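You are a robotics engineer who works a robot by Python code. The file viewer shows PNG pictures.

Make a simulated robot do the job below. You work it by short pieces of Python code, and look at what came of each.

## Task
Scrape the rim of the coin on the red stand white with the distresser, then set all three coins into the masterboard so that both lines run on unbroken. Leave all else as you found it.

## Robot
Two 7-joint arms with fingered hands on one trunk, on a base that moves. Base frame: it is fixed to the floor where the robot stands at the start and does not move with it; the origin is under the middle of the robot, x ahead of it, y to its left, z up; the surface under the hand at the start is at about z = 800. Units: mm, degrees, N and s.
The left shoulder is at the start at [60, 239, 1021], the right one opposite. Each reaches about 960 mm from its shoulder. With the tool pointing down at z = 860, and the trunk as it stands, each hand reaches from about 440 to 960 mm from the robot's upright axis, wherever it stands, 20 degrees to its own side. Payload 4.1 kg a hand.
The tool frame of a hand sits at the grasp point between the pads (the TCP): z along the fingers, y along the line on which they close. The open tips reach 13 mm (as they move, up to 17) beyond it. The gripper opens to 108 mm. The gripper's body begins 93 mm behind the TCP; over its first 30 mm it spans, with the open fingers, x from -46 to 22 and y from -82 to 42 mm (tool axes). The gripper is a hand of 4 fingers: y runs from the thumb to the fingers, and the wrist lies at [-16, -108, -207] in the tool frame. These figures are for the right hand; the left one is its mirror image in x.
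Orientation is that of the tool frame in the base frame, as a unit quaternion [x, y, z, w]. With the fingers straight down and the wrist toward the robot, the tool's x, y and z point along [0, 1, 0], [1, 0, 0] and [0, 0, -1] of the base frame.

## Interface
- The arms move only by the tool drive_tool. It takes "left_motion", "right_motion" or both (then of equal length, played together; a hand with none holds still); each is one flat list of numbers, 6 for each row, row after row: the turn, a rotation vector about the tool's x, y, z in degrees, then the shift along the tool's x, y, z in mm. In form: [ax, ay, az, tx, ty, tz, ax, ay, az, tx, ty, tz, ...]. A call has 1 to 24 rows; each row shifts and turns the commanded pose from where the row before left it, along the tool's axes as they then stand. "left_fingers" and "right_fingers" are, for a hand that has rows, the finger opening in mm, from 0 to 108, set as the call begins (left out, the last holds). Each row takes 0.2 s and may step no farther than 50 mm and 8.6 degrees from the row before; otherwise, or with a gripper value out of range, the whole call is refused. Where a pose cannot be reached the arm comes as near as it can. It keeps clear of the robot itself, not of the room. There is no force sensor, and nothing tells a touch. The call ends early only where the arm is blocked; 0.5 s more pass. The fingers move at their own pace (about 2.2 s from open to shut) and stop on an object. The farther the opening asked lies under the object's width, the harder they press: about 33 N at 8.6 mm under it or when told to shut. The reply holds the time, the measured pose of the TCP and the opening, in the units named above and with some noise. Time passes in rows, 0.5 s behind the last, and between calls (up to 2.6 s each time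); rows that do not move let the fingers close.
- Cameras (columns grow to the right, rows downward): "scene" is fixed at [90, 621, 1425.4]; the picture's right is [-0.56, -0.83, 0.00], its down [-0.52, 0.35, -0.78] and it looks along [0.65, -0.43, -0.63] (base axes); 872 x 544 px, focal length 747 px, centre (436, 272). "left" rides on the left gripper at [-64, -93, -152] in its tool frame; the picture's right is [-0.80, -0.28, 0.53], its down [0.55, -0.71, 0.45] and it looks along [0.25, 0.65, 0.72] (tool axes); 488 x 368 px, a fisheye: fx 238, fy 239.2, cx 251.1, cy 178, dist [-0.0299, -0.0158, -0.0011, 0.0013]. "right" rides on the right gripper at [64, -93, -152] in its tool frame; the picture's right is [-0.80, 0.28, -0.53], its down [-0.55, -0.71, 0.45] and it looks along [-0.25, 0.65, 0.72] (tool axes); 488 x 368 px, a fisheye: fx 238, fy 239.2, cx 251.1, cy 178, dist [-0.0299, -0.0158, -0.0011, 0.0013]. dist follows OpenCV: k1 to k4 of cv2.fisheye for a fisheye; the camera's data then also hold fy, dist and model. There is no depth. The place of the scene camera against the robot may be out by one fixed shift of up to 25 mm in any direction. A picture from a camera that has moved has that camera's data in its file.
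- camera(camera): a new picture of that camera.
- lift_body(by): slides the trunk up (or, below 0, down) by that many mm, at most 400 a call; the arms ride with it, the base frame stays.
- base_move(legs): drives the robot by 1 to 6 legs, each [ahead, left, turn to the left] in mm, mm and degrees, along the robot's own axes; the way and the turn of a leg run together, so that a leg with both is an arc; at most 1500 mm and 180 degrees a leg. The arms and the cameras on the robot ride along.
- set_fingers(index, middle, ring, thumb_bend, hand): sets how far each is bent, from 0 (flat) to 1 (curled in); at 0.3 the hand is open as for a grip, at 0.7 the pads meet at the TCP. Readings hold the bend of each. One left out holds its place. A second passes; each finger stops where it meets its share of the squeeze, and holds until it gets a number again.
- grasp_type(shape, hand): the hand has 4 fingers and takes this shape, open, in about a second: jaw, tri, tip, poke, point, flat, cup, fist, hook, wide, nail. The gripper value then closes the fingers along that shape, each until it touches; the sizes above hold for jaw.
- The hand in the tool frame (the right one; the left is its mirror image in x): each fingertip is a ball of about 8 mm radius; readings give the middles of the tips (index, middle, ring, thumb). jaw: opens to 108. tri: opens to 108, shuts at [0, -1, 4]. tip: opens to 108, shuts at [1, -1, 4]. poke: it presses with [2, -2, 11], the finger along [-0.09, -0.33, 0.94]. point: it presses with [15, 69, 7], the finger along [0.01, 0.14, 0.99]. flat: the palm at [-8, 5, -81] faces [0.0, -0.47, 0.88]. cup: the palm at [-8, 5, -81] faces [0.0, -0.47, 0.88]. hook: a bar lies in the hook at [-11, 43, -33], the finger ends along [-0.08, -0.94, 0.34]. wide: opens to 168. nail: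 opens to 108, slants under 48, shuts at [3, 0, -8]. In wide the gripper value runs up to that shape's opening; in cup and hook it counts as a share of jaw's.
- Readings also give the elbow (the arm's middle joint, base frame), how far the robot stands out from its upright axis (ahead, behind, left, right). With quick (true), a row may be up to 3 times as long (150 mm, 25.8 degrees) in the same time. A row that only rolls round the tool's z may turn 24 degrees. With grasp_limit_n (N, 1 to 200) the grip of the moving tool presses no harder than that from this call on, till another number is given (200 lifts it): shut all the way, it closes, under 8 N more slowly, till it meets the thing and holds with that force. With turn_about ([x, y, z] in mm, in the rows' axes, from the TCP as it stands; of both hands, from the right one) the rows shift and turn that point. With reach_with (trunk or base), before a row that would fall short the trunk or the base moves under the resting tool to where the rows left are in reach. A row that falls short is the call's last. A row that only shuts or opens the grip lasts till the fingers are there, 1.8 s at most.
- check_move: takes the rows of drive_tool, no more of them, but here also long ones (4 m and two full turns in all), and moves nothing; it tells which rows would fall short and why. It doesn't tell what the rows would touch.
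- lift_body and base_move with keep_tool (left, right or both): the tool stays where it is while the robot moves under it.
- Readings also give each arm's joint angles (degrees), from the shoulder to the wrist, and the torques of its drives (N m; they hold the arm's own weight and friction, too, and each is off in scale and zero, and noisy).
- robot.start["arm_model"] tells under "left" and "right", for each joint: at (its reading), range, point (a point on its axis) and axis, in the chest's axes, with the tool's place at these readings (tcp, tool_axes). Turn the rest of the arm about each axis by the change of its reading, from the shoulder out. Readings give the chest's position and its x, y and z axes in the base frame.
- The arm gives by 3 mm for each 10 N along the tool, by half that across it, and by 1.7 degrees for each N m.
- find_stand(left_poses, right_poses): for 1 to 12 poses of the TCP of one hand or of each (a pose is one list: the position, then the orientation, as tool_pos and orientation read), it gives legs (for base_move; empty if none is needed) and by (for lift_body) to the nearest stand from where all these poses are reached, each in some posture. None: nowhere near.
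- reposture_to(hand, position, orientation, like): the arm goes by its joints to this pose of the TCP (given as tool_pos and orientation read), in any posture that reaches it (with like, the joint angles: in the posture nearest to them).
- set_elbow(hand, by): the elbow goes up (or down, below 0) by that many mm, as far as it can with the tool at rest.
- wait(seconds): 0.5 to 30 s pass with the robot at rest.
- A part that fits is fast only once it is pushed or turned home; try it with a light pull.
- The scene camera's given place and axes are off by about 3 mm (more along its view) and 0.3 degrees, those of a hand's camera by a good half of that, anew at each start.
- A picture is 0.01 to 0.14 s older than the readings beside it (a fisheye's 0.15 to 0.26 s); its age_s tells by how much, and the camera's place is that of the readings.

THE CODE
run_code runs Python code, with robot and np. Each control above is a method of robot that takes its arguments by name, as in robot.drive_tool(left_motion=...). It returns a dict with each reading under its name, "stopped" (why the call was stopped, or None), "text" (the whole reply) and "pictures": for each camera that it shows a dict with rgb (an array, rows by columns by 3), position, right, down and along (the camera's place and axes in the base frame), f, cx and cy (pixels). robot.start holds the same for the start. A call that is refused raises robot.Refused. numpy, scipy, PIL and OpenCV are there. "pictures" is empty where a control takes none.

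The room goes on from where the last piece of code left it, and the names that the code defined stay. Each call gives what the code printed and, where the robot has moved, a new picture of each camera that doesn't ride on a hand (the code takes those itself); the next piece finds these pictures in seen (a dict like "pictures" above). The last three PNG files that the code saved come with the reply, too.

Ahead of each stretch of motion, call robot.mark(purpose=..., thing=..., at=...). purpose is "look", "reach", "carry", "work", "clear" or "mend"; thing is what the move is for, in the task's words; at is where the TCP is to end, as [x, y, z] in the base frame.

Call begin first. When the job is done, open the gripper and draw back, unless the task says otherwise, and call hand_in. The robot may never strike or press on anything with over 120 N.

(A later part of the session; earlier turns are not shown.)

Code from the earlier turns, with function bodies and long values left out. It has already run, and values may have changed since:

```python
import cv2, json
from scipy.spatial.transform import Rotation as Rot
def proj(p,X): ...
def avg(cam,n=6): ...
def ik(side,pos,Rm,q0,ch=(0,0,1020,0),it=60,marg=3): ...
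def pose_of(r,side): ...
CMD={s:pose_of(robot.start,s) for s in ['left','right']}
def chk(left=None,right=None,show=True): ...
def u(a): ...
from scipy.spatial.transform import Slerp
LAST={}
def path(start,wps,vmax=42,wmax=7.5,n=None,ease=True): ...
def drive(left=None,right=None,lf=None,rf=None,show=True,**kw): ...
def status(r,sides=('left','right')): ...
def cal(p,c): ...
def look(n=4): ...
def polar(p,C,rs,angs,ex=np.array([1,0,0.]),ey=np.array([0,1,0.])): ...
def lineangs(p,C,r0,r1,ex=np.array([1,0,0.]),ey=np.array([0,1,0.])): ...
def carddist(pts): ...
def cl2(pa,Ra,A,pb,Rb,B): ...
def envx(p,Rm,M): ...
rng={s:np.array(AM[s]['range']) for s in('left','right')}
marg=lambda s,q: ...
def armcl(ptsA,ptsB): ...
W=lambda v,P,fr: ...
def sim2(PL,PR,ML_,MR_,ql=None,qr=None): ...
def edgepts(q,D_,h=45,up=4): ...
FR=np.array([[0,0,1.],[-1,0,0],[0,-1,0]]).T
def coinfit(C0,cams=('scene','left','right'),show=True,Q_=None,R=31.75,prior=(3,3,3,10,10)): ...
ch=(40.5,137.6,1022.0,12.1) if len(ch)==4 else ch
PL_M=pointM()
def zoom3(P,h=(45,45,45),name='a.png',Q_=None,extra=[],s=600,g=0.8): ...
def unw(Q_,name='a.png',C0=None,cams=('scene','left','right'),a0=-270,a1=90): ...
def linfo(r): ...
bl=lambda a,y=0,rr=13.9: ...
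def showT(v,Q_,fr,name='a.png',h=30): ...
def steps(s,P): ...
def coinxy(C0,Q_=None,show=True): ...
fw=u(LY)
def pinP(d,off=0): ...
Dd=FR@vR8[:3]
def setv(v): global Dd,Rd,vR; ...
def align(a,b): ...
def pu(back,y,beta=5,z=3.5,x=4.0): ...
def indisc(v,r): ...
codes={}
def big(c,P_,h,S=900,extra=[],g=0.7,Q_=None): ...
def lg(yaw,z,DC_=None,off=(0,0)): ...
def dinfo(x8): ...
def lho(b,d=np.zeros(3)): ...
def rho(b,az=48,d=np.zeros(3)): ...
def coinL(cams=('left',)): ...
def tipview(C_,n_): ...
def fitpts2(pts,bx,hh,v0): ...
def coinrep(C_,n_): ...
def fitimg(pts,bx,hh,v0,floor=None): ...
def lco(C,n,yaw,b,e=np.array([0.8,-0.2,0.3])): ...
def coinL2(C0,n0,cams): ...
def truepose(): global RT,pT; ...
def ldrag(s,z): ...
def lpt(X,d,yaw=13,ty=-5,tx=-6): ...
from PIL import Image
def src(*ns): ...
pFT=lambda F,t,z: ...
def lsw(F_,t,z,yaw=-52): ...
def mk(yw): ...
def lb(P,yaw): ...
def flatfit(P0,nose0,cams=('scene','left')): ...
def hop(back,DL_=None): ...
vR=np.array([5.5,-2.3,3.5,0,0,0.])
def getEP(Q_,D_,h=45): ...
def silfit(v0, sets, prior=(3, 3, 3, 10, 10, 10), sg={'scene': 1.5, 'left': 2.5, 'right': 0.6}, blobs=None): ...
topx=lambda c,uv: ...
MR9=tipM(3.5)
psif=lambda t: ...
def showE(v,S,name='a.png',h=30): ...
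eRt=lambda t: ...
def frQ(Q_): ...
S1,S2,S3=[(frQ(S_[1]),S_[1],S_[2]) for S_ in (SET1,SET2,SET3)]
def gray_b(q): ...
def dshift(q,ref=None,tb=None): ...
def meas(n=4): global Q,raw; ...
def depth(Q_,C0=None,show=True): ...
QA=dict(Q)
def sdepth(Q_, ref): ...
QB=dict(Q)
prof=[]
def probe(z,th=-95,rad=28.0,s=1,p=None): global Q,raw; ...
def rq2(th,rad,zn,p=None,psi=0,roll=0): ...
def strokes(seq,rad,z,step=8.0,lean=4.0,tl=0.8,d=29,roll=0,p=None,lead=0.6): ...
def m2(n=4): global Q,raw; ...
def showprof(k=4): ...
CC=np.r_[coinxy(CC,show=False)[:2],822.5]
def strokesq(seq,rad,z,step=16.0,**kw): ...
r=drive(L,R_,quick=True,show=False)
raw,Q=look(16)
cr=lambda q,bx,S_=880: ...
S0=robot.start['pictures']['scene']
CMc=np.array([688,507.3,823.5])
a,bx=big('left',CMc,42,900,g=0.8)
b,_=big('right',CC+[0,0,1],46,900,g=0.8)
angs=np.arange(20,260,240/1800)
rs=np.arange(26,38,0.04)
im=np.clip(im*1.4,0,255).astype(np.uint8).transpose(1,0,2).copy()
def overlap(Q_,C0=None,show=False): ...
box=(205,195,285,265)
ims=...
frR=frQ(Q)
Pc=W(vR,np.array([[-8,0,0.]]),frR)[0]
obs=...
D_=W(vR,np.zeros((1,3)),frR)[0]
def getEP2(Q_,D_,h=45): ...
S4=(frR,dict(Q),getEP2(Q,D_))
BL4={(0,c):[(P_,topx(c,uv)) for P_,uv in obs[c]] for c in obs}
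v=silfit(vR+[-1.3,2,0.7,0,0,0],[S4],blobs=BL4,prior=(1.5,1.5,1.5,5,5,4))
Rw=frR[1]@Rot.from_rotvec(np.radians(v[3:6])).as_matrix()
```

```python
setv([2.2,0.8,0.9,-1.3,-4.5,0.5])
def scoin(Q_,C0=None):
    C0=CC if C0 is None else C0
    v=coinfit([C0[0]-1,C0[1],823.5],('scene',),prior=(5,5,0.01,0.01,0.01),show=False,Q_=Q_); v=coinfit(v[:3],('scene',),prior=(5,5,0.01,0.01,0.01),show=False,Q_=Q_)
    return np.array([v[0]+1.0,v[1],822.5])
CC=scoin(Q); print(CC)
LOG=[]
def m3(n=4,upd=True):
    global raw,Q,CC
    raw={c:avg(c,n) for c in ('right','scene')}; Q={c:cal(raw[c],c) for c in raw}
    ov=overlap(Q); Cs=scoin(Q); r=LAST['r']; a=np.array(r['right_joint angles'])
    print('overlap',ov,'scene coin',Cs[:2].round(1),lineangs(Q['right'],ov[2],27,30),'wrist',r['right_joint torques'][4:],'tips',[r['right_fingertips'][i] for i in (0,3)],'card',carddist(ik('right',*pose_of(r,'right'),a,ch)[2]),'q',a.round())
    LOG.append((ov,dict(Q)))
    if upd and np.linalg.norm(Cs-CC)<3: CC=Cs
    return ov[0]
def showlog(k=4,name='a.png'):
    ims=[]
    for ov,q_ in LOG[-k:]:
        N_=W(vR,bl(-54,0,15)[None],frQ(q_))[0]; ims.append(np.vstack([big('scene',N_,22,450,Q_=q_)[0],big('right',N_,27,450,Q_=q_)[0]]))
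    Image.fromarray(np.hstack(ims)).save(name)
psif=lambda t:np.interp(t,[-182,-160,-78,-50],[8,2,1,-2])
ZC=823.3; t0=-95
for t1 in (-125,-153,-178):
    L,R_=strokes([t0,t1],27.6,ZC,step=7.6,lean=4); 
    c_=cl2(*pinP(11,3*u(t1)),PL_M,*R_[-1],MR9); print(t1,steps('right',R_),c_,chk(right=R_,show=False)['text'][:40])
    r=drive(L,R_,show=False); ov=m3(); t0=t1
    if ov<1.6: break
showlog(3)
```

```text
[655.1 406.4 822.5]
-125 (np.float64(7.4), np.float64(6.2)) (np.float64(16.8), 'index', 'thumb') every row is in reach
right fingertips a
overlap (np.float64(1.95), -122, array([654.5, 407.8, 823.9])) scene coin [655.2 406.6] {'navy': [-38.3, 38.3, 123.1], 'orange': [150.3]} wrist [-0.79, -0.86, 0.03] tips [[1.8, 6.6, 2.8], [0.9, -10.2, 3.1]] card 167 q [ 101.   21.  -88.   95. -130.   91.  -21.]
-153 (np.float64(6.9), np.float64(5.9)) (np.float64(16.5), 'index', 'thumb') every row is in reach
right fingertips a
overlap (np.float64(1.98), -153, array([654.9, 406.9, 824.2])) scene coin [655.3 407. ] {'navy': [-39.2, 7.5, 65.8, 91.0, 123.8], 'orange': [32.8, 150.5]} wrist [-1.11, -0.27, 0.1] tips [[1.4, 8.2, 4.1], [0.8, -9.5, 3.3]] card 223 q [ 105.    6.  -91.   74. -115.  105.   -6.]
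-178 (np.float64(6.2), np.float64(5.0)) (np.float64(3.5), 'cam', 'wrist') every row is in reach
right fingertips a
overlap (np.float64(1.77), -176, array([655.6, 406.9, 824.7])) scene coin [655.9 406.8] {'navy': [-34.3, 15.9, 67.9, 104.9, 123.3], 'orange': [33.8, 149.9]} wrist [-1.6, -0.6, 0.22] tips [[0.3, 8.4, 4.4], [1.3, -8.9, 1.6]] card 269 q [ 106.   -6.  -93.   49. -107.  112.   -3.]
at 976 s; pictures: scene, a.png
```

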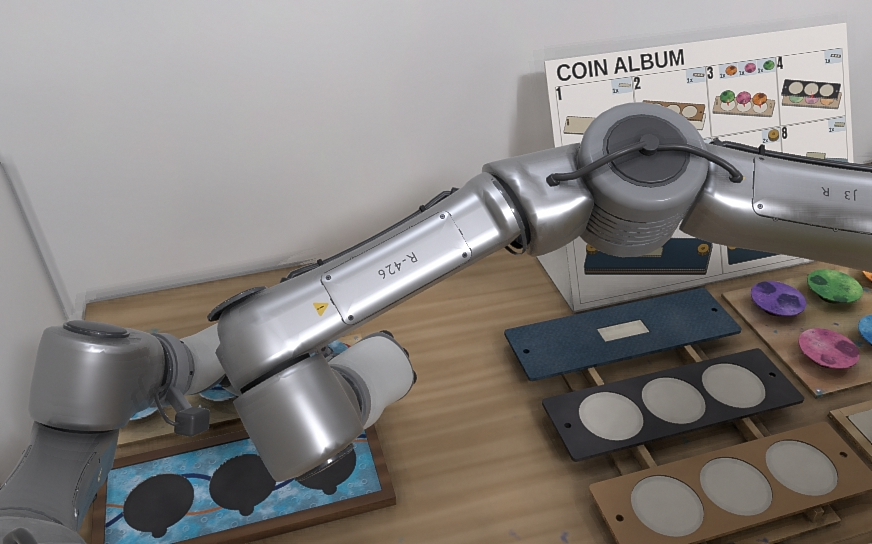

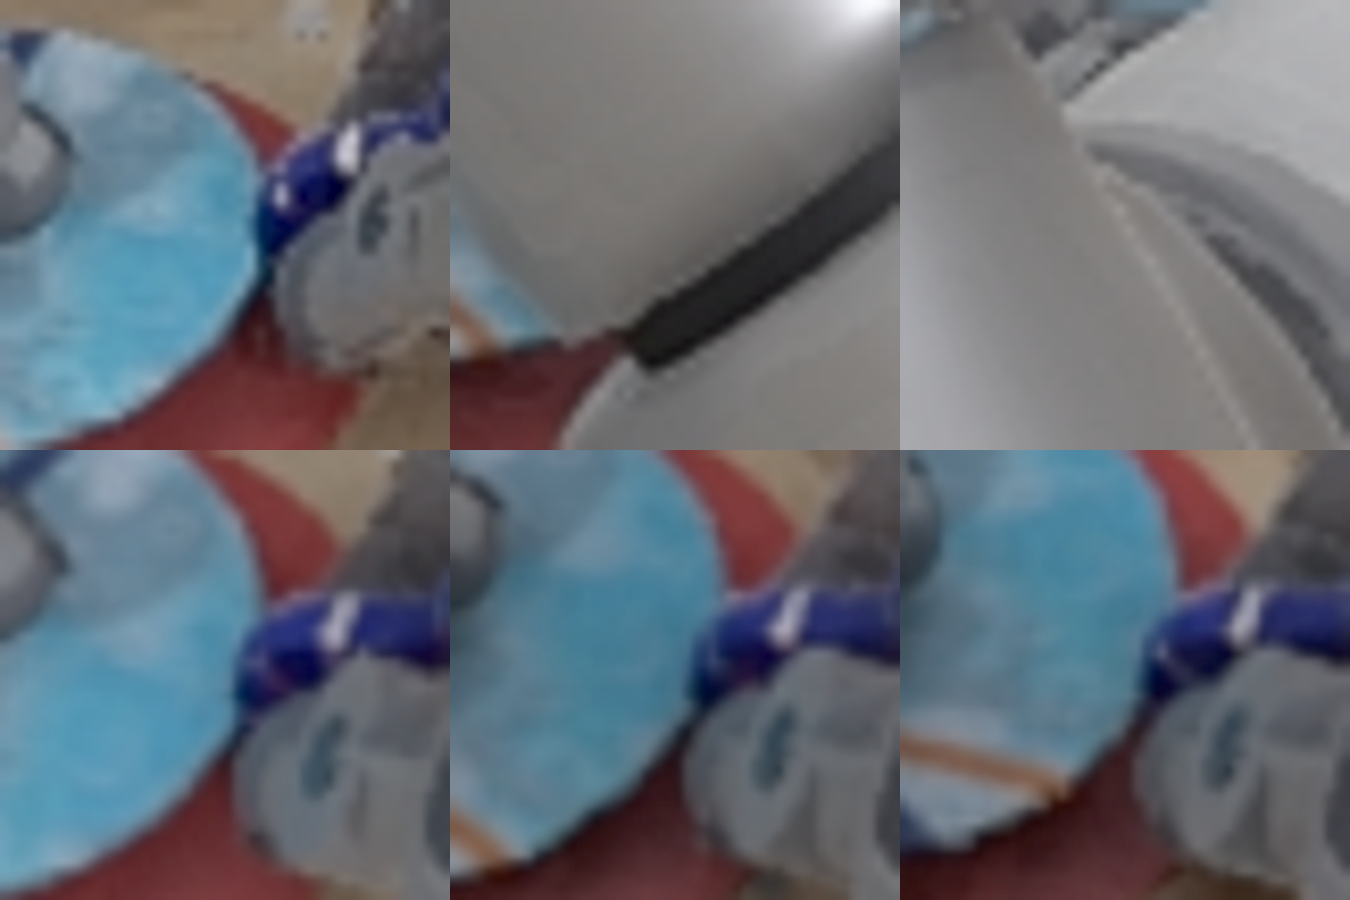

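```python
CC=np.array([655.2,406.8,822.5])
L,R_=strokes([-178,-54],27.6,ZC,step=7.6,lean=4)
q=np.array(r['right_joint angles'],float); cds=[]
for x in R_: q,e,pt=ik('right',*x,q,ch); cds.append(carddist(pt))
print(steps('right',R_),cds[-4:],chk(right=R_,show=False)['text'][:40])
r=drive(L,R_,show=False); ov=m3(8); showlog(1); unw(Q,'b.png',C0=CC,cams=('scene','right'))
```

```text
(np.float64(7.2), np.float64(5.8)) [122, 111, 109, 108] every row is in reach
right fingertips a
overlap (np.float64(2.23), -52, array([654.2, 407.1, 823.8])) scene coin [655.1 406.6] {'navy': [-36.2, 125.3], 'orange': [37.4, 151.3]} wrist [0.59, -1.11, 0.21] tips [[1.8, 8.4, 4.0], [1.3, -8.9, 1.6]] card 110 q [ 119.   26. -134.   80. -122.  -12.  -54.]
at 980 s; pictures: scene, a.png, b.png
```

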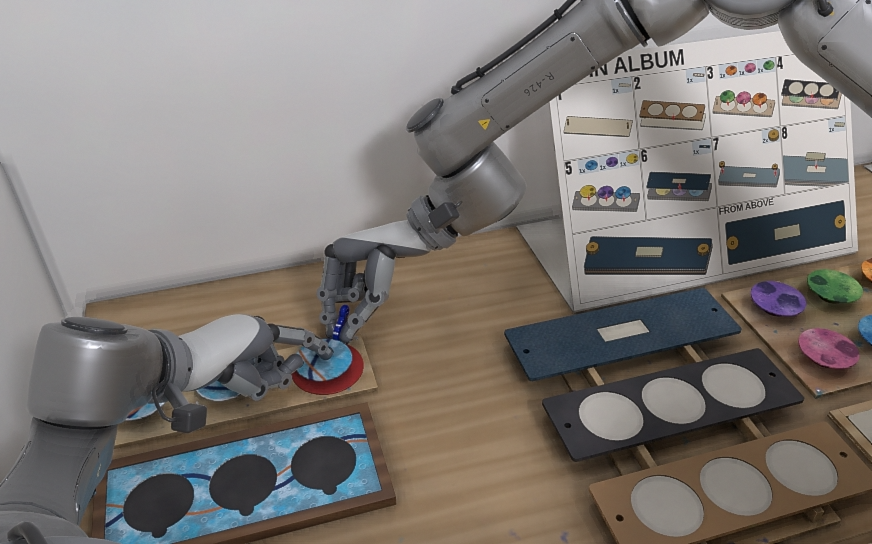

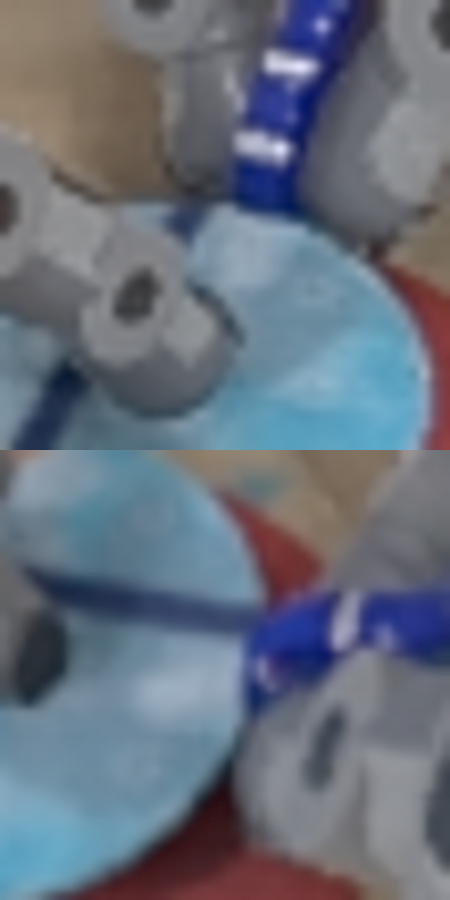

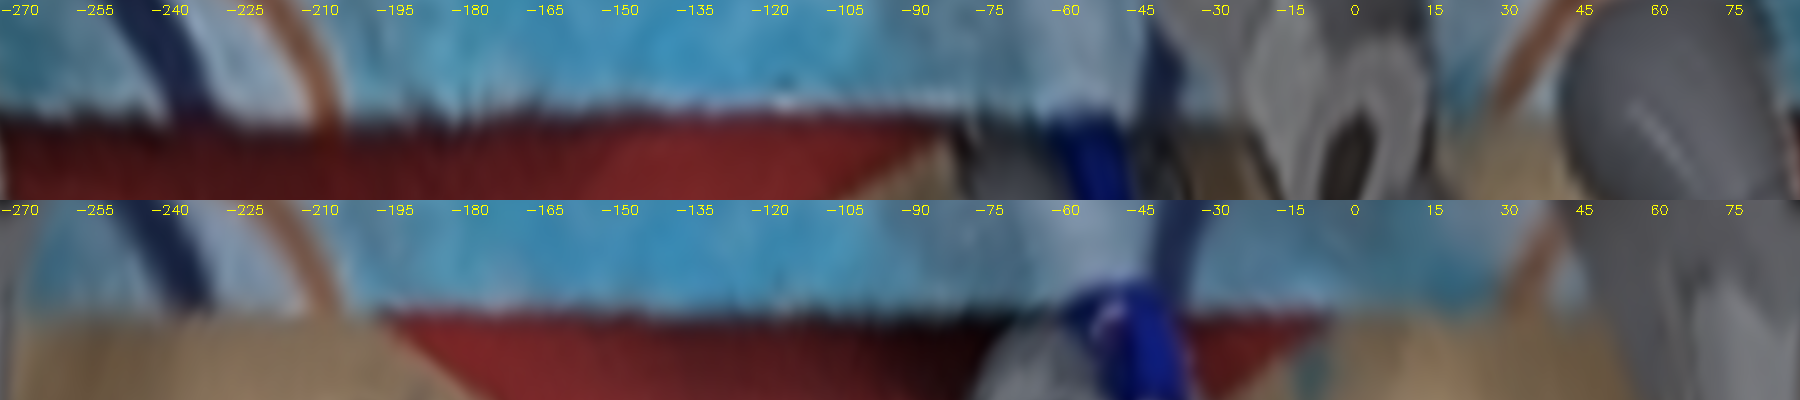

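```python
raw,Q=look(2); qc=Q['left']; Pcam=np.array(qc['position']); al=np.array(qc['along']); rt=np.array(qc['right']); dn=np.array(qc['down'])
PLp=pose_of(r,'left'); ql,el,ptl=ik('left',*PLp,np.array(r['left_joint angles']),ch); qr0=np.array(r['right_joint angles'],float)
print(Pcam,al.round(2),rt.round(2))
rng_=np.random.default_rng(0); best=[]
for k in range(6000):
    dirv=al+rng_.uniform(-0.1,0.8)*rt+rng_.uniform(-0.5,0.5)*dn; dirv/=np.linalg.norm(dirv); dist=52
    sgn=rng_.choice([-1,1]); y=sgn*dirv+rng_.normal(0,0.2,3); y/=np.linalg.norm(y)
    z=rng_.normal(0,1,3); z-=(z@y)*y; z/=np.linalg.norm(z)
    if z[2]>0.2 or np.degrees(np.arccos(abs(y@dirv)))>25: continue
    Rm=np.stack([np.cross(y,z),y,z],1); P_=Pcam+dist*dirv-Rm@(Dd+np.array([0,0,6.]))
    c=cl2(*PLp,PL_M,P_,Rm,MR9)
    if c[0]<12 or envx(P_,Rm,MR9)[0]<15: continue
    q,e,pt=ik('right',P_,Rm,qr0,ch)
    if e>1 or marg('right',q)<6 or armcl(ptl,pt)<135: continue
    best.append((np.degrees(Rot.from_matrix(Rm@CMD['right'][1].T).magnitude()).round(),sgn,round(np.degrees(np.arccos(abs(y@dirv)))),c,round(armcl(ptl,pt)),marg('right',q),P_,Rm))
best.sort(key=lambda x:x[0]); print(len(best))
for b in best[:8]: print(b[:6],b[6].round(),b[7][:,2].round(2))
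```

```text
[544.3 566.6 942.5] [ 0.5 -0.7 -0.6] [-0.9 -0.3 -0.4]
189
(np.float64(35.0), np.int64(-1), 23, (np.float64(17.7), 'cam', 'index'), 335, 24) [538. 518. 923.] [-0.1  0.6 -0.8]
(np.float64(42.0), np.int64(-1), 18, (np.float64(16.2), 'cam', 'index'), 324, 34) [543. 517. 927.] [-0.2  0.5 -0.8]
(np.float64(42.0), np.int64(-1), 21, (np.float64(17.4), 'cam', 'index'), 333, 23) [539. 516. 927.] [ 0.   0.6 -0.8]
(np.float64(43.0), np.int64(-1), 20, (np.float64(15.6), 'cam', 'index'), 337, 13) [540. 523. 915.] [-0.1  0.7 -0.7]
(np.float64(47.0), np.int64(-1), 14, (np.float64(17.8), 'cam', 'index'), 339, 20) [536. 517. 924.] [-0.1  0.7 -0.8]
(np.float64(51.0), np.int64(-1), 12, (np.float64(15.8), 'cam', 'index'), 337, 16) [540. 523. 915.] [-0.1  0.7 -0.7]
(np.float64(51.0), np.int64(-1), 12, (np.float64(12.5), 'palm', 'curl'), 320, 29) [543. 517. 925.] [-0.5  0.6 -0.6]
(np.float64(52.0), np.int64(-1), 17, (np.float64(16.1), 'cam', 'index'), 332, 10) [535. 517. 927.] [ 0.3  0.5 -0.8]
at 980 s; pictures: none, as the robot has not moved
```

```python
Pk,Rk=best[0][6],best[0][7]; c0=CMD['right']; sl=Slerp([0,1],Rot.from_matrix([c0[1],Rk]))
Pk=Pk-np.array([-3.5,1.5,0.8])
Rr=[(c0[0]+3*u(-54),c0[1]),(c0[0]+8*u(-54)+[0,0,2],c0[1])]
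Rr+=path(Rr[-1],[(c0[0]+14*u(-70)+[0,0,30],sl(0.1).as_matrix()),(np.array([590,385,915.]),sl(0.6).as_matrix()),(Pk+[-8,-45,0],Rk),(Pk,Rk)],vmax=32)
print(len(Rr),steps('right',Rr)); _=sim2([PLp],[(a+[-3.5,1.5,0.8],b) for a,b in Rr],PL_M,MR9); print(chk(right=Rr,show=False)['text'][:60])
```

```text
14 (np.float64(4.2), np.float64(35.9))
0 e 0 0 m 36 14 hh 21.7 index thumb env -4.2 coinR 3.5 coinR card 107 tab 159 wall 80 arms 437
1 e 0 0 m 36 14 hh 26.5 index thumb env -4.2 coinR 8.6 coinR card 104 tab 159 wall 80 arms 441
2 e 0 0 m 36 14 hh 30.5 index thumb env -4.2 coinR 15.4 coinR card 103 tab 159 wall 80 arms 446
3 e 0 0 m 36 15 hh 40.3 index thumb env -4.2 coinR 31.2 coinR card 102 tab 159 wall 80 arms 453
4 e 0 0 m 36 20 hh 41.2 index index env -4.2 coinR 45.9 coinR card 109 tab 159 wall 80 arms 455
5 e 0 0 m 36 28 hh 44.1 index index env -4.2 coinR 61.7 coinR card 125 tab 159 wall 80 arms 454
6 e 0 0 m 36 39 hh 56.7 index index env -4.2 coinR 78.0 coinR card 143 tab 159 wall 80 arms 451
7 e 0 0 m 36 35 hh 69.5 index index env -4.2 coinR 90.0 frame card 155 tab 159 wall 80 arms 447
8 e 0 0 m 36 30 hh 74.1 palm index env -4.2 coinR 92.6 frame card 154 tab 159 wall 80 arms 437
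9 e 0 0 m 36 25 hh 71.2 palm curl env -4.2 coinR 94.8 frame card 153 tab 159 wall 80 arms 417
10 e 0 0 m 36 22 hh 67.4 palm curl env -4.2 coinR 95.8 frame card 149 tab 159 wall 80 arms 393
11 e 0 0 m 36 20 hh 49.3 cam index env -4.2 coinR 95.8 frame card 154 tab 159 wall 80 arms 368
12 e 0 0 m 36 21 hh 27.7 cam index env -4.2 coinR 95.8 frame card 164 tab 159 wall 80 arms 346
13 e 0 0 m 36 22 hh 17.7 cam index env -4.2 coinR 95.8 frame card 169 tab 159 wall 80 arms 335
every row is in reach
right fingertips at the last pose, as
at 980 s; pictures: scene
```

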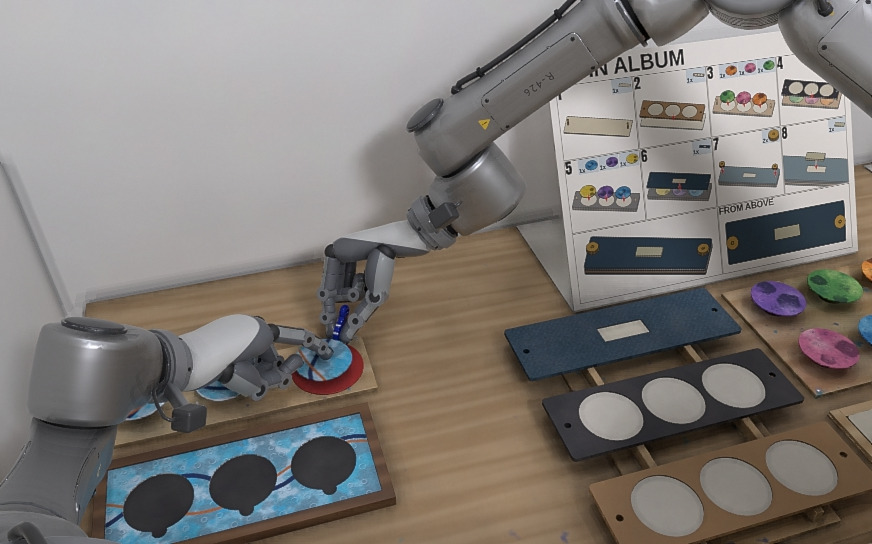

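```python
robot.mark(purpose='look',thing='notches of the distresser',at=Pk.round().tolist())
r=drive(left=[pinP(29,-1.5*fw+2*u(-54)),pinP(29,-1.5*fw)],right=Rr,show=False); status(r,['right'])
raw,Q=look(16); frR=frQ(Q); D_=W(vR,np.zeros((1,3)),frR)[0]
a,bx=big('left',D_,100,1400,g=0.7); Image.fromarray(a).save('a.png'); QC1=dict(Q); print(np.linalg.norm(D_-Q['left']['position']))
```

```text
t 983.5 stopped None chest [37.9, 135.7, 1018.6]
right [537.7 516.4 923.4] err [-3.4 -0.2  0.7] rot [-0.  -0.1  0.5] w 3.7 tips [[1.8, 8.4, 4.0], [-8.8, -1.9, -62.4], [-27.5, -4.4, -70.8], [1.3, -8.9, 1.6]] bend [0.7, 1.0, 1.0, 0.68] 
   q [104.5, 27.9, -87.7, 93.0, -142.7, 18.7, -81.3] tau [29.31, 6.54, 7.51, -1.91, -0.11, -0.42, 0.06]
53.02826653506742
at 983 s; pictures: scene, a.png
```

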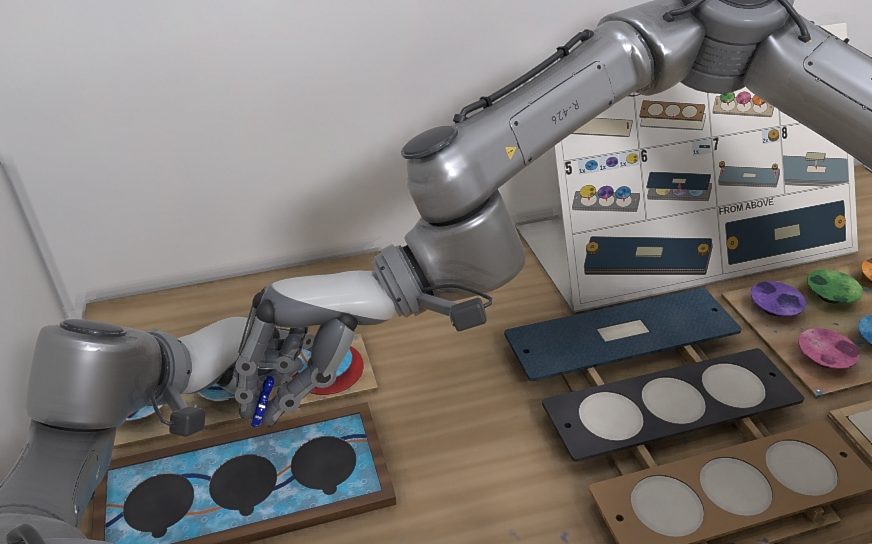

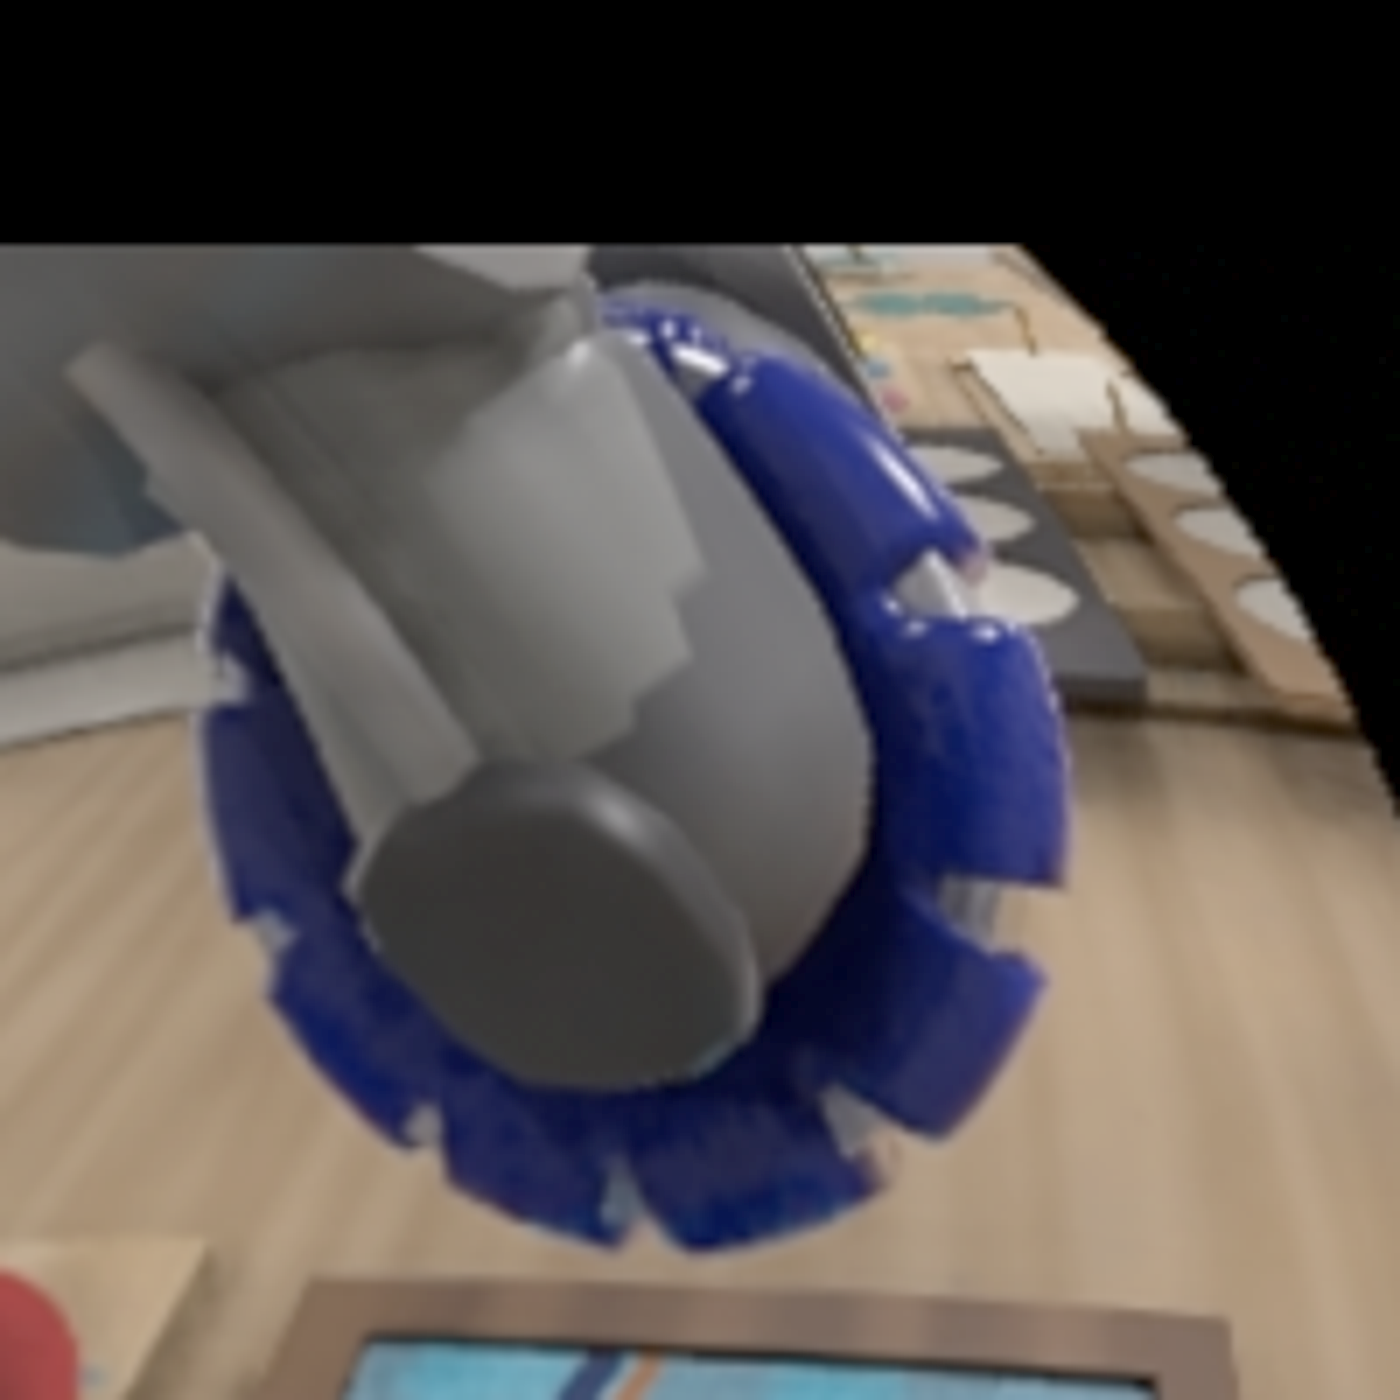

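```python
qc=Q['left']
e_,col=edgepts(qc,D_,h=90,up=2); EPc=e_[(col[:,0]-col[:,2])>18]
Sx=(frR,{'left':qc},{'left':EPc}); v=silfit(vR,[Sx],prior=(2,2,2,2,2,0.5),sg={'left':4.0})
Rw=frR[1]@Rot.from_rotvec(np.radians(v[3:6])).as_matrix(); O=W(v,np.zeros((1,3)),frR)[0]
print('camera in disc frame',(qc['position']-O)@Rw)
def dview(q,O,Rw,zz,S_=26,half=17):
    xs=np.arange(-half,half,1/S_); X,Y=np.meshgrid(xs,xs); P=O+X[...,None]*Rw[:,0]+Y[...,None]*Rw[:,1]+zz*Rw[:,2]
    uv=proj(q,P.reshape(-1,3)).reshape(*X.shape,2).astype(np.float32); a=cv2.remap(q['rgb'],uv[...,0],uv[...,1],cv2.INTER_CUBIC); a=(255*(a/255.)**0.6).astype(np.uint8).copy()
    for rr_ in (9,11,13,15):
        for t in np.radians(np.arange(0,360,3)): cv2.circle(a,(int((half+rr_*np.cos(t))*S_),int((half+rr_*np.sin(t))*S_)),1,(255,255,0),-1)
    return a
Image.fromarray(np.hstack([dview(qc,O,Rw,zz) for zz in (-3.0,0)])).save('a.png')
x0,y0=bx[0],bx[1]
Image.fromarray((255*(np.array(Image.fromarray(qc['rgb']).crop((x0+110,y0+70,x0+165,y0+180)).resize((770,1540),Image.LANCZOS))/255.)**0.6).astype(np.uint8)).rotate(90,expand=True).save('b.png')
```

```text
[ 2.9  3.9 -0.5 -0.5 -5.8  0.5 -2.2  0. ] sd [0.7 1.1 0.9 2.1 2.2 0.5] rms 0.98 [((0, 'left'), 45)]
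camera in disc frame [ 10.1 -19.9 -47.7]
at 983 s; pictures: a.png, b.png
```

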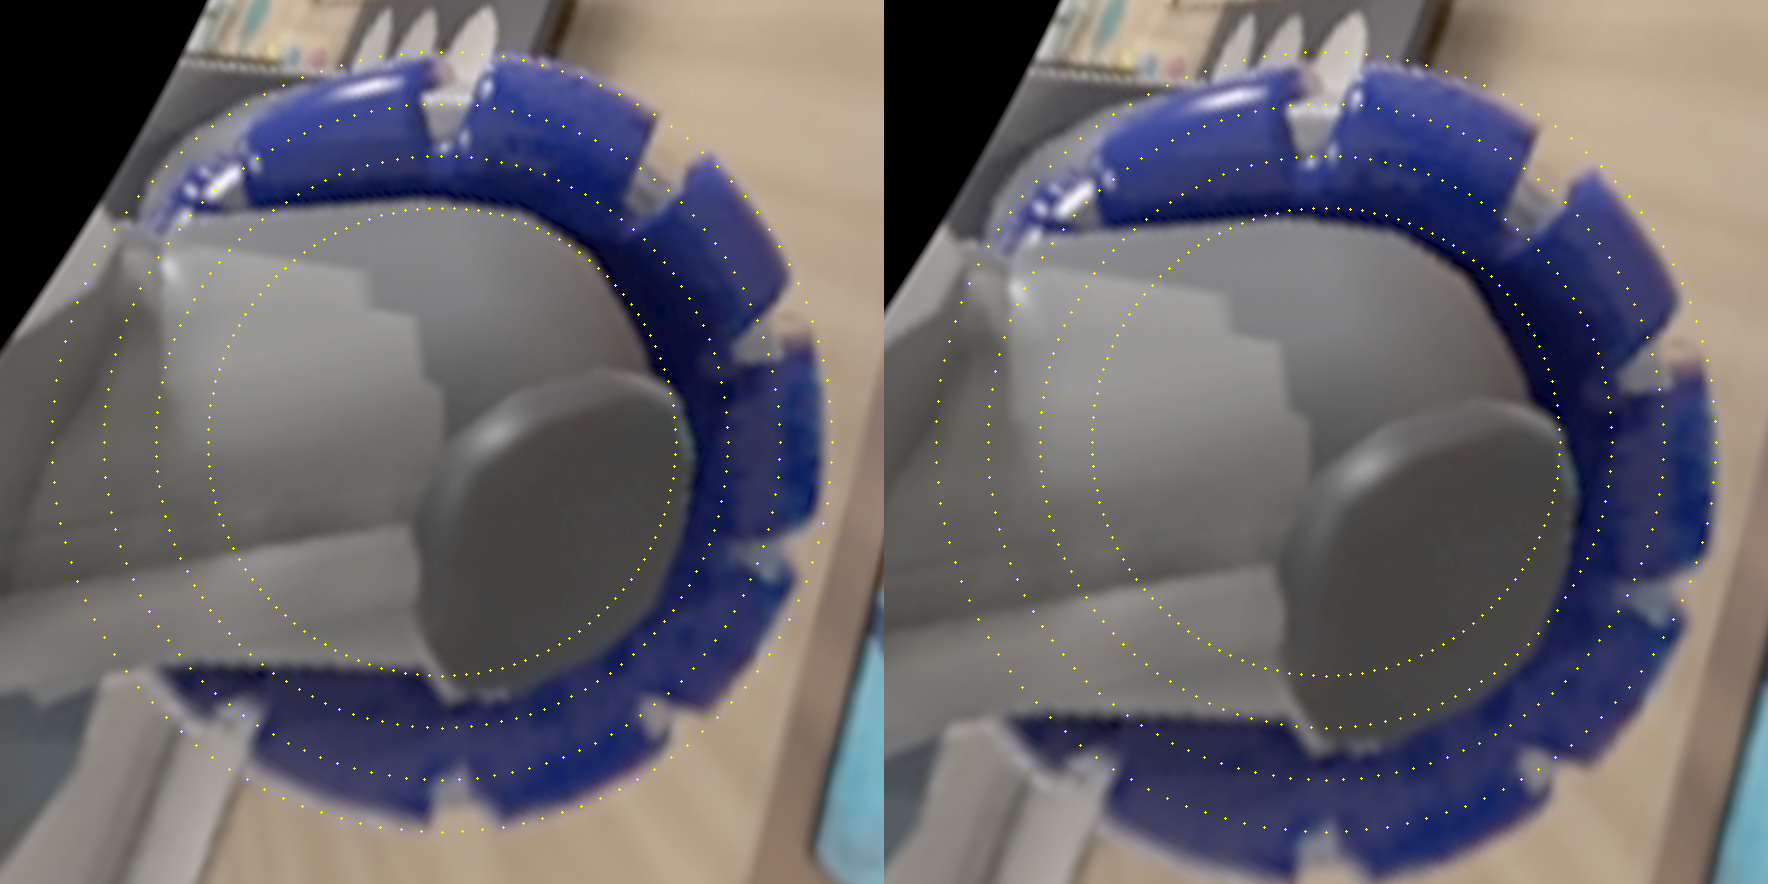

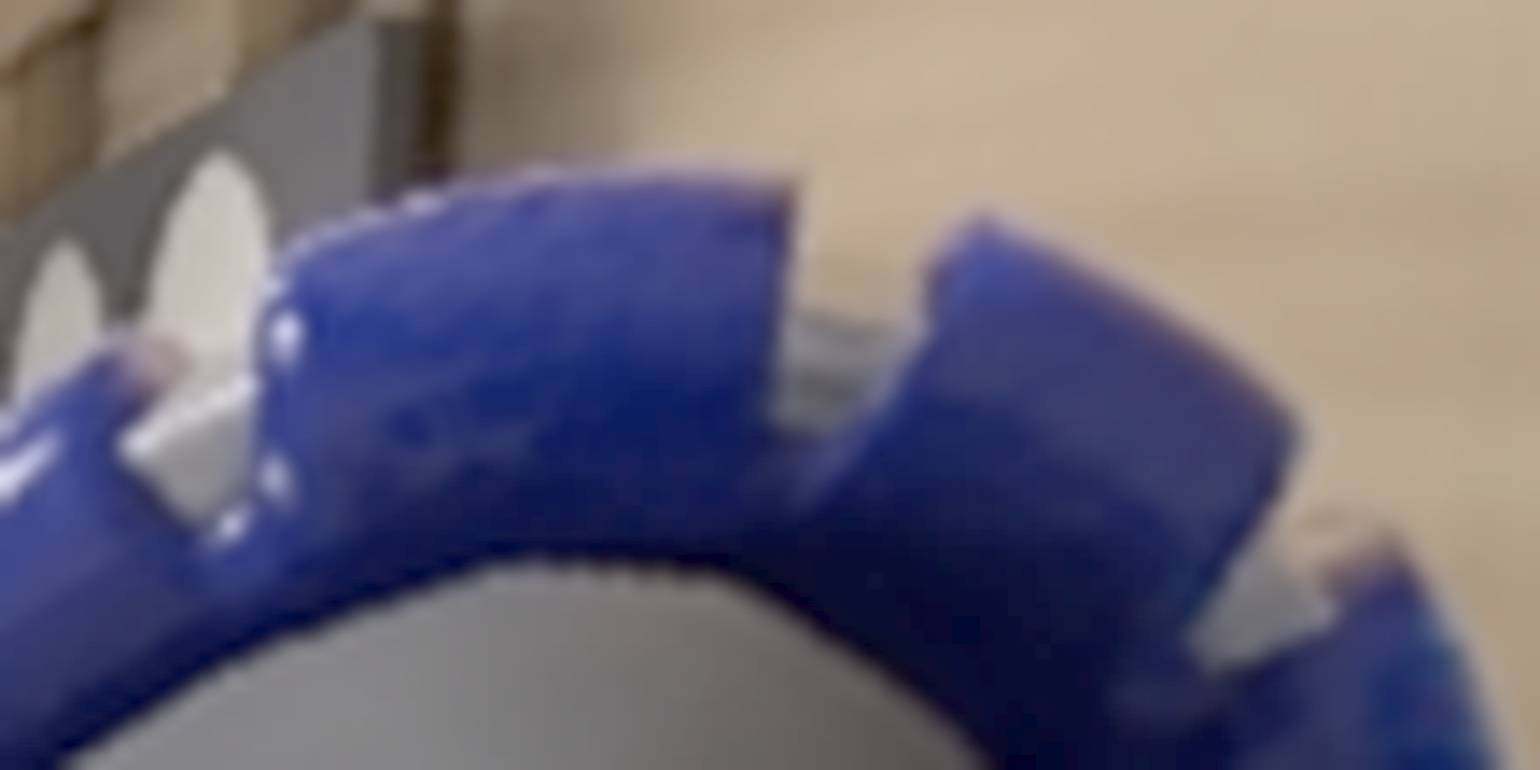

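```python
def lead_edge(q):
    # leftmost edge of the disc in the right camera, px
    a=cv2.resize(np.asarray(q['rgb'],np.float32)[205:240,215:250],None,fx=8,fy=8,interpolation=cv2.INTER_CUBIC); b=(a[...,2]-np.maximum(a[...,0],a[...,1]))/(a[...,2]+15)
    g=a[...,1]; xs=[]
    for y in range(110,150,4):
        row=g[y]; hi=row[:24].mean(); lo=row[:160].min(); xs.append(np.argmax(row<(hi+lo)/2)/8+215)
    return round(float(np.sort(xs)[:5].mean()),2)
print([lead_edge(S_[1]['right']) for S_ in (S1,S2)],[lead_edge(q_['right']) for _,_,q_ in prof],[lead_edge(q_['right']) for _,q_ in LOG],lead_edge(Q['right']))
box=(205,195,285,265)
ims=[np.array(Image.fromarray(q_['right']['rgb']).crop(box).resize((600,525),Image.BICUBIC)) for q_ in (S1[1],LOG[-1][1],Q)]
Image.fromarray((255*(np.hstack(ims)/255.)**0.7).astype(np.uint8)).save('b.png')
for k in range(318,345):
    t=codes[k]
    if 'drive(' in t: print('####',k); print('\n'.join(l[:200] for l in t.split('\n') if l.strip() and ('drive' in l or 'lc(' in l or 'rq(' in l))[:700])
```

```text
[224.5, 225.8] [225.32, 225.1, 224.93, 224.45, 224.97, 225.53, 225.57, 227.68] [228.22, 228.65, 228.78, 229.28] 229.12
#### 319
r=drive(L[:18],R_[:18],quick=True,show=False); rinfo(r,-181)
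r=drive(L[18:],R_[18:],quick=True); rinfo(r,-54)
#### 329
r=drive(L[:9],R_[:9],quick=True,show=False); rinfo(r,-181); print(r['right_fingertips'],r['right_tool_pos'],r['right_joint torques'])
r=drive(L[9:],R_[9:],quick=True); rinfo(r,-54)
#### 332
r=drive(L[:24],R_[:24],quick=True); after(r,-64)
#### 337
r=drive(Ll,Rr); linfo(r)
#### 338
r=drive(left=Ll,grasp_limit_n=1); linfo(r)
#### 340
robot.mark(purpose='reach',thing='coin on the red stand',at=lc(YW,Cg,-0.4)[0].round().tolist())
Ll=path(CMD['left'],[lc(YW,Cg,36)],vmax=30); print(steps('left',Ll))
r=drive(left=Ll,show=False)
Ll=[lc(YW,Cg,dz) for dz in (33,28,22,16,11,7,5)]
r=drive(left=Ll,lf=76,grasp_limit_n=4)
#### 341
T_=[lc(YW-a,Cg+(np.r_[C0s[:2],822.5]-Cg)*min(1,a/60),2) for a in np.arange(7.5,121,7.5)]
r=drive(left=[lc(YW,Cg,dz) for dz in (2,-0.5,-1.8)],lf=72)
#### 342
r=drive(left=[lc(YW,Cg,-0.3)]*2,show=False); print(r['left_tool_pos'])
r=drive(left=[CMD['left']]*8,lf=55,grasp_limit_n=4)
#### 343
r=drive(left=Ll)
#### 344
r=drive(left=[(pL+[0.5,0.4,-1.8],RL),(pL+[0.8,0.6,-3.4],RL)],show=False); print(r['left_tool_pos'])
r=drive(left=[(pL,RL)]*4,lf=78,show=False); print(r['left_gripper_width'])
at 983 s; pictures: b.png
```

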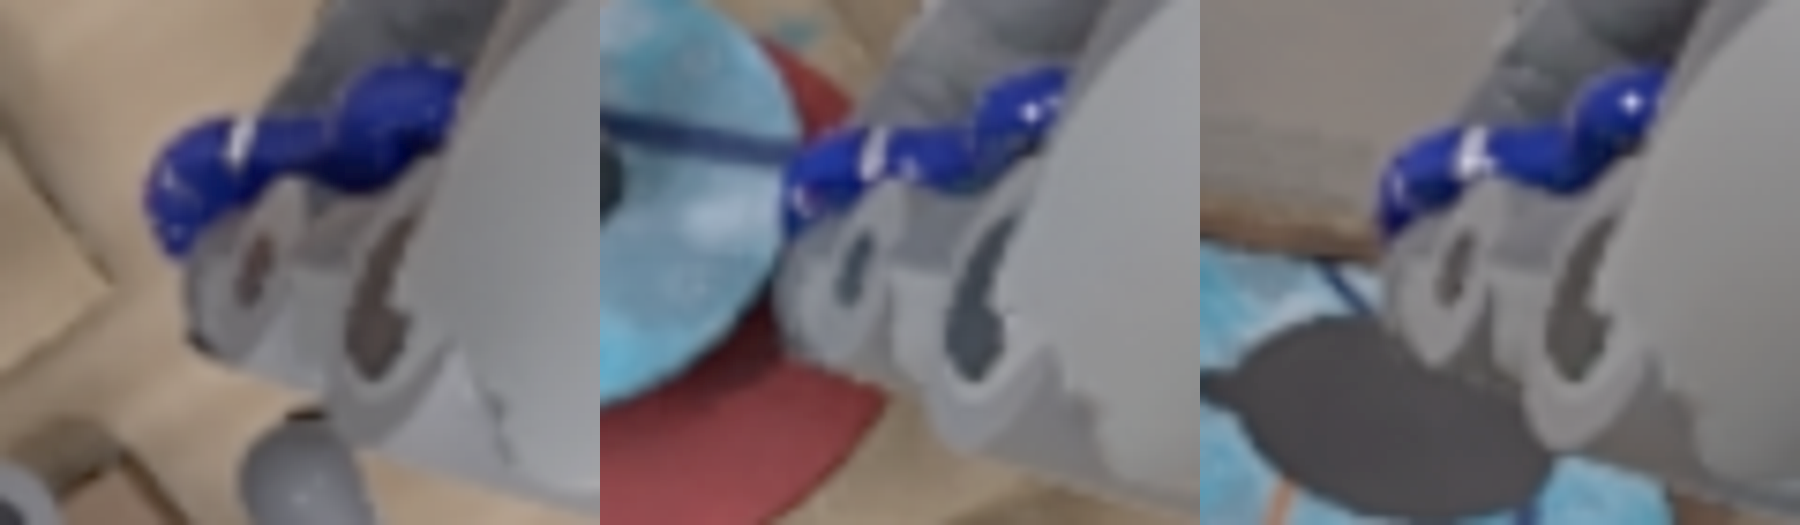

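```python
setv([1.5,1.8,0.4,-1,-5,0.5]); DRt=FR@vR[:3]; Rv=Rot.from_rotvec(np.radians(vR[3:6])).as_matrix(); A_=align(FR@Rv[:,2],FR[:,2])
eL2=np.array([1.5,0.0,0.3]); eR2=np.array([-4.3,0.9,0.6])
c0=CMD['right']; Rst=pu(62,0,beta=6); sl=Slerp([0,1],Rot.from_matrix([c0[1],Rst[1]]))
Rr=path(c0,[(c0[0]+[-6,-50,0],sl(0.1).as_matrix()),(np.array([555,380,930.]),sl(0.6).as_matrix()),Rst],vmax=30)
Ll=[pinP(d,0.5*fw*min(1,i/3)-1.5*fw*max(0,1-i/3)) for i,d in enumerate(np.linspace(29,17,len(Rr)))]
print(len(Rr),steps('right',Rr)); _=sim2([PLp],Rr[::2]+[Rr[-1]],PL_M,MR9); t_=chk(right=Rr,show=False)['text'][:30]; print(t_)
robot.mark(purpose='mend',thing='distresser, which crept back in the pinch',at=Rst[0].round().tolist())
r=drive(Ll,Rr,show=False); linfo(r)
r=drive(left=[pinP(d,1.0*fw) for d in (17,16.5,16,15,14,13,12,11,10)],grasp_limit_n=1,show=False); linfo(r)
ds=[9,8,7,6,5,4,3,2,1,0,-1,-3,-7,-14,-24]
Ll=[pinP(d,(1.0+min(3.0,0.4*(i+1)))*fw) for i,d in enumerate(ds)]
r=drive(left=Ll,show=False); linfo(r)
raw,Q=look(4); Cn=coinxy(CC); print(Cn); zoom3(CC,(45,55,70),'b.png')
```

```text
21 (np.float64(7.3), np.float64(22.0))
0 e 0 0 m 36 20 hh 30.4 cam index env -4.2 coinR 95.2 frame card 163 tab 159 wall 80 arms 347
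1 e 0 0 m 36 19 hh 63.5 palm curl env -4.2 coinR 96.0 frame card 125 tab 159 wall 80 arms 389
2 e 0 0 m 36 19 hh 78.4 palm curl env -4.2 coinR 98.1 frame card 108 tab 159 wall 80 arms 408
3 e 0 0 m 36 20 hh 85.9 palm index env -4.2 coinR 101.4 frame card 101 tab 159 wall 80 arms 415
4 e 0 0 m 36 24 hh 90.8 palm index env -4.2 coinR 105.1 frame card 99 tab 159 wall 80 arms 415
5 e 0 0 m 36 28 hh 95.9 palm index env -4.2 coinR 105.7 frame card 99 tab 159 wall 80 arms 411
6 e 0 0 m 36 22 hh 103.3 index index env -4.2 coinR 102.1 album card 97 tab 159 wall 80 arms 409
7 e 0 0 m 36 15 hh 110.3 index index env -4.2 coinR 89.6 album card 94 tab 159 wall 80 arms 408
8 e 0 0 m 36 10 hh 117.2 index index env -4.2 coinR 81.1 album card 88 tab 159 wall 80 arms 408
9 e 0 0 m 36 5 hh 124.5 index thumb env -4.2 coinR 76.7 album card 80 tab 159 wall 80 arms 412
10 e 0 0 m 36 4 hh 128.1 index thumb env -4.2 coinR 75.8 album card 76 tab 159 wall 80 arms 416
11 e 0 0 m 36 4 hh 128.1 index thumb env -4.2 coinR 75.8 album card 76 tab 159 wall 80 arms 416
every row is in reach
right fi
   ball [656.3 403.3 828.8] F [ -3.    3.9 -19.1] bend 0.29 tcp [637.6 465.6 812.9]
   ball [657.3 402.1 829.4] F [ -2.5   0.8 -11.4] bend 0.29 tcp [638.6 464.7 814.5]
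   ball [657.3 397.3 856.9] F [-0.5 -1.1  0. ] bend 0.28 tcp [638.6 462.6 842.1]
scene [654.4 403.6] {'navy': [-36.9, 124.7], 'orange': [34.9, 151.6]}
left [655.2 402.1] {'navy': [-37.1, 11.7, 45.3, 124.7], 'orange': [46.7, 151.3]}
right [655.9 402.9] {'navy': [-37.6, 45.2, 71.9, 123.0], 'orange': [49.3, 149.3]}
[655.2 402.9 822.5]
at 994 s; pictures: scene, b.png
```

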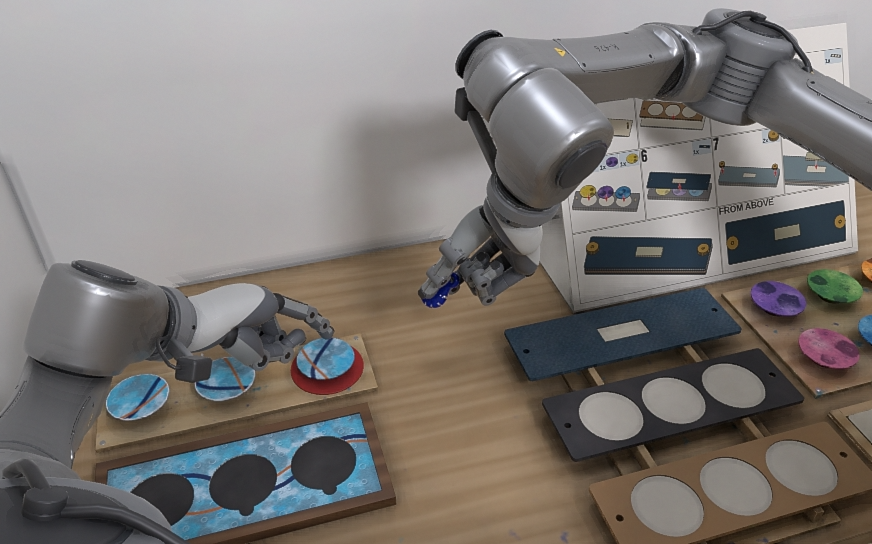

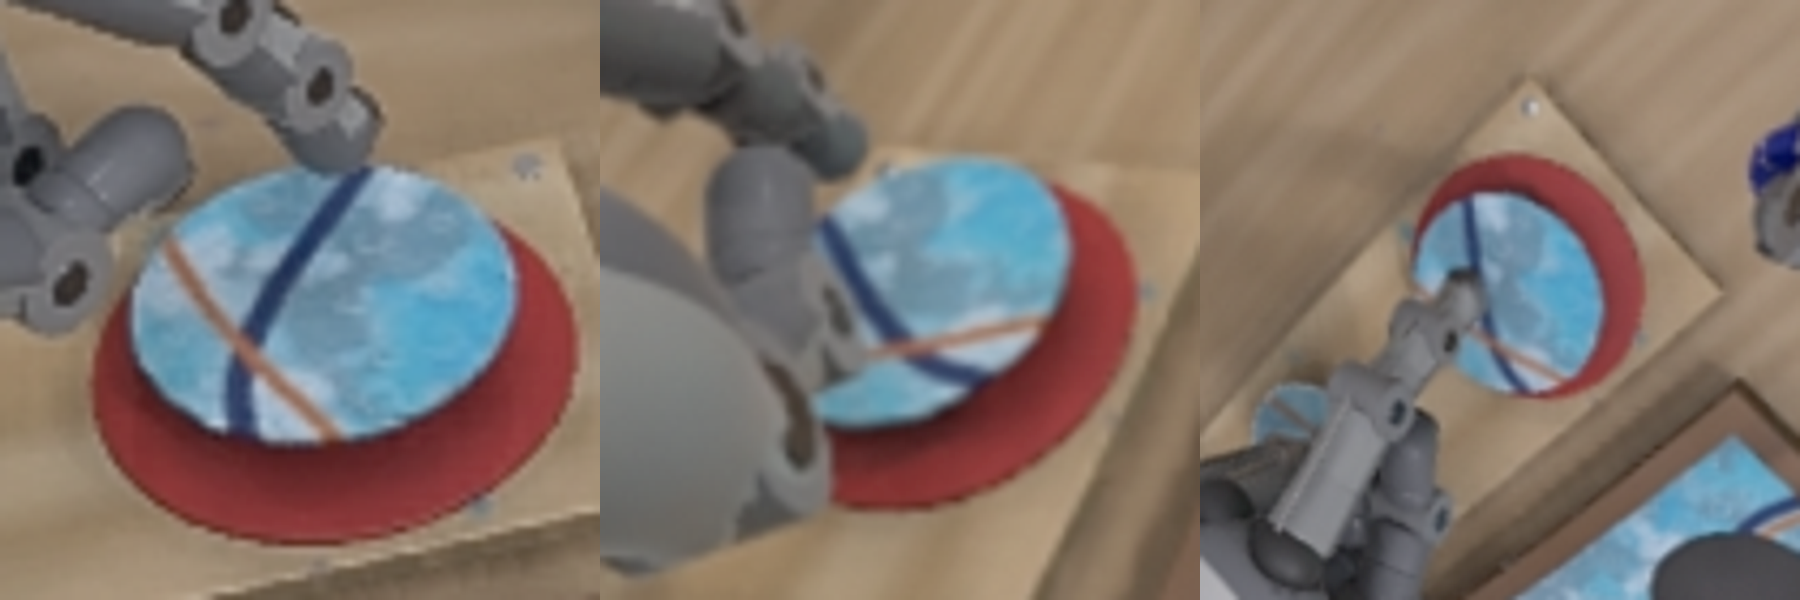

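```python
status(r,['right']); q=np.array(r['right_joint angles'],float); pt=ik('right',*pose_of(r,'right'),q,ch)[2]; print(r['right_elbow'],carddist(pt),marg('right',q),rng['right'].tolist())
g=lambda x,bx:cv2.cvtColor(x[bx[1]:bx[3],bx[0]:bx[2]],cv2.COLOR_RGB2GRAY).astype(np.float32)
for bx in [(590,225,720,300),(740,190,860,260)]: print(cv2.phaseCorrelate(g(S0['rgb'],bx),g(Q['scene']['rgb'],bx)))
for q0 in ([108.6,40.4,-88.6,98.3,-84.7,71.2,0.8],):
    q2,e,pt=ik('right',*pose_of(r,'right'),np.array(q0),ch); print(q2.round(),e,pt[3].round(),carddist(pt))
```

```text
t 994.0 stopped None chest [41.8, 136.2, 1018.2]
right [589.8 301.9 919.6] err [-1.3  1.9  0.7] rot [-0.3 -0.   0.3] w 3.0 tips [[1.8, 8.4, 4.0], [-8.8, -1.9, -62.4], [-27.5, -4.4, -70.8], [1.3, -8.9, 1.6]] bend [0.7, 1.0, 1.0, 0.68] 
   q [90.7, 34.7, -61.4, 100.0, -102.8, 99.0, 7.2] tau [29.46, 4.31, 6.56, -0.73, 0.3, -0.07, 0.0]
[556.3, -71.2, 1084.8] 109 16 [[-66.0, 170.0], [-23.0, 147.0], [-147.0, 147.0], [2.0, 144.0], [-164.0, 164.0], [-115.0, 115.0], [-172.0, 172.0]]
((0.4880086897698561, 0.6101843559913434), 0.7022668784812645)
((0.02502560800778042, -0.11542037333718724), 0.8991436824202538)
[111.  39. -91.  99. -86.  74.   9.] 0.025552530901405957 [ 524.  -69. 1210.] 204
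at 994 s; pictures: none, as the robot has not moved
```

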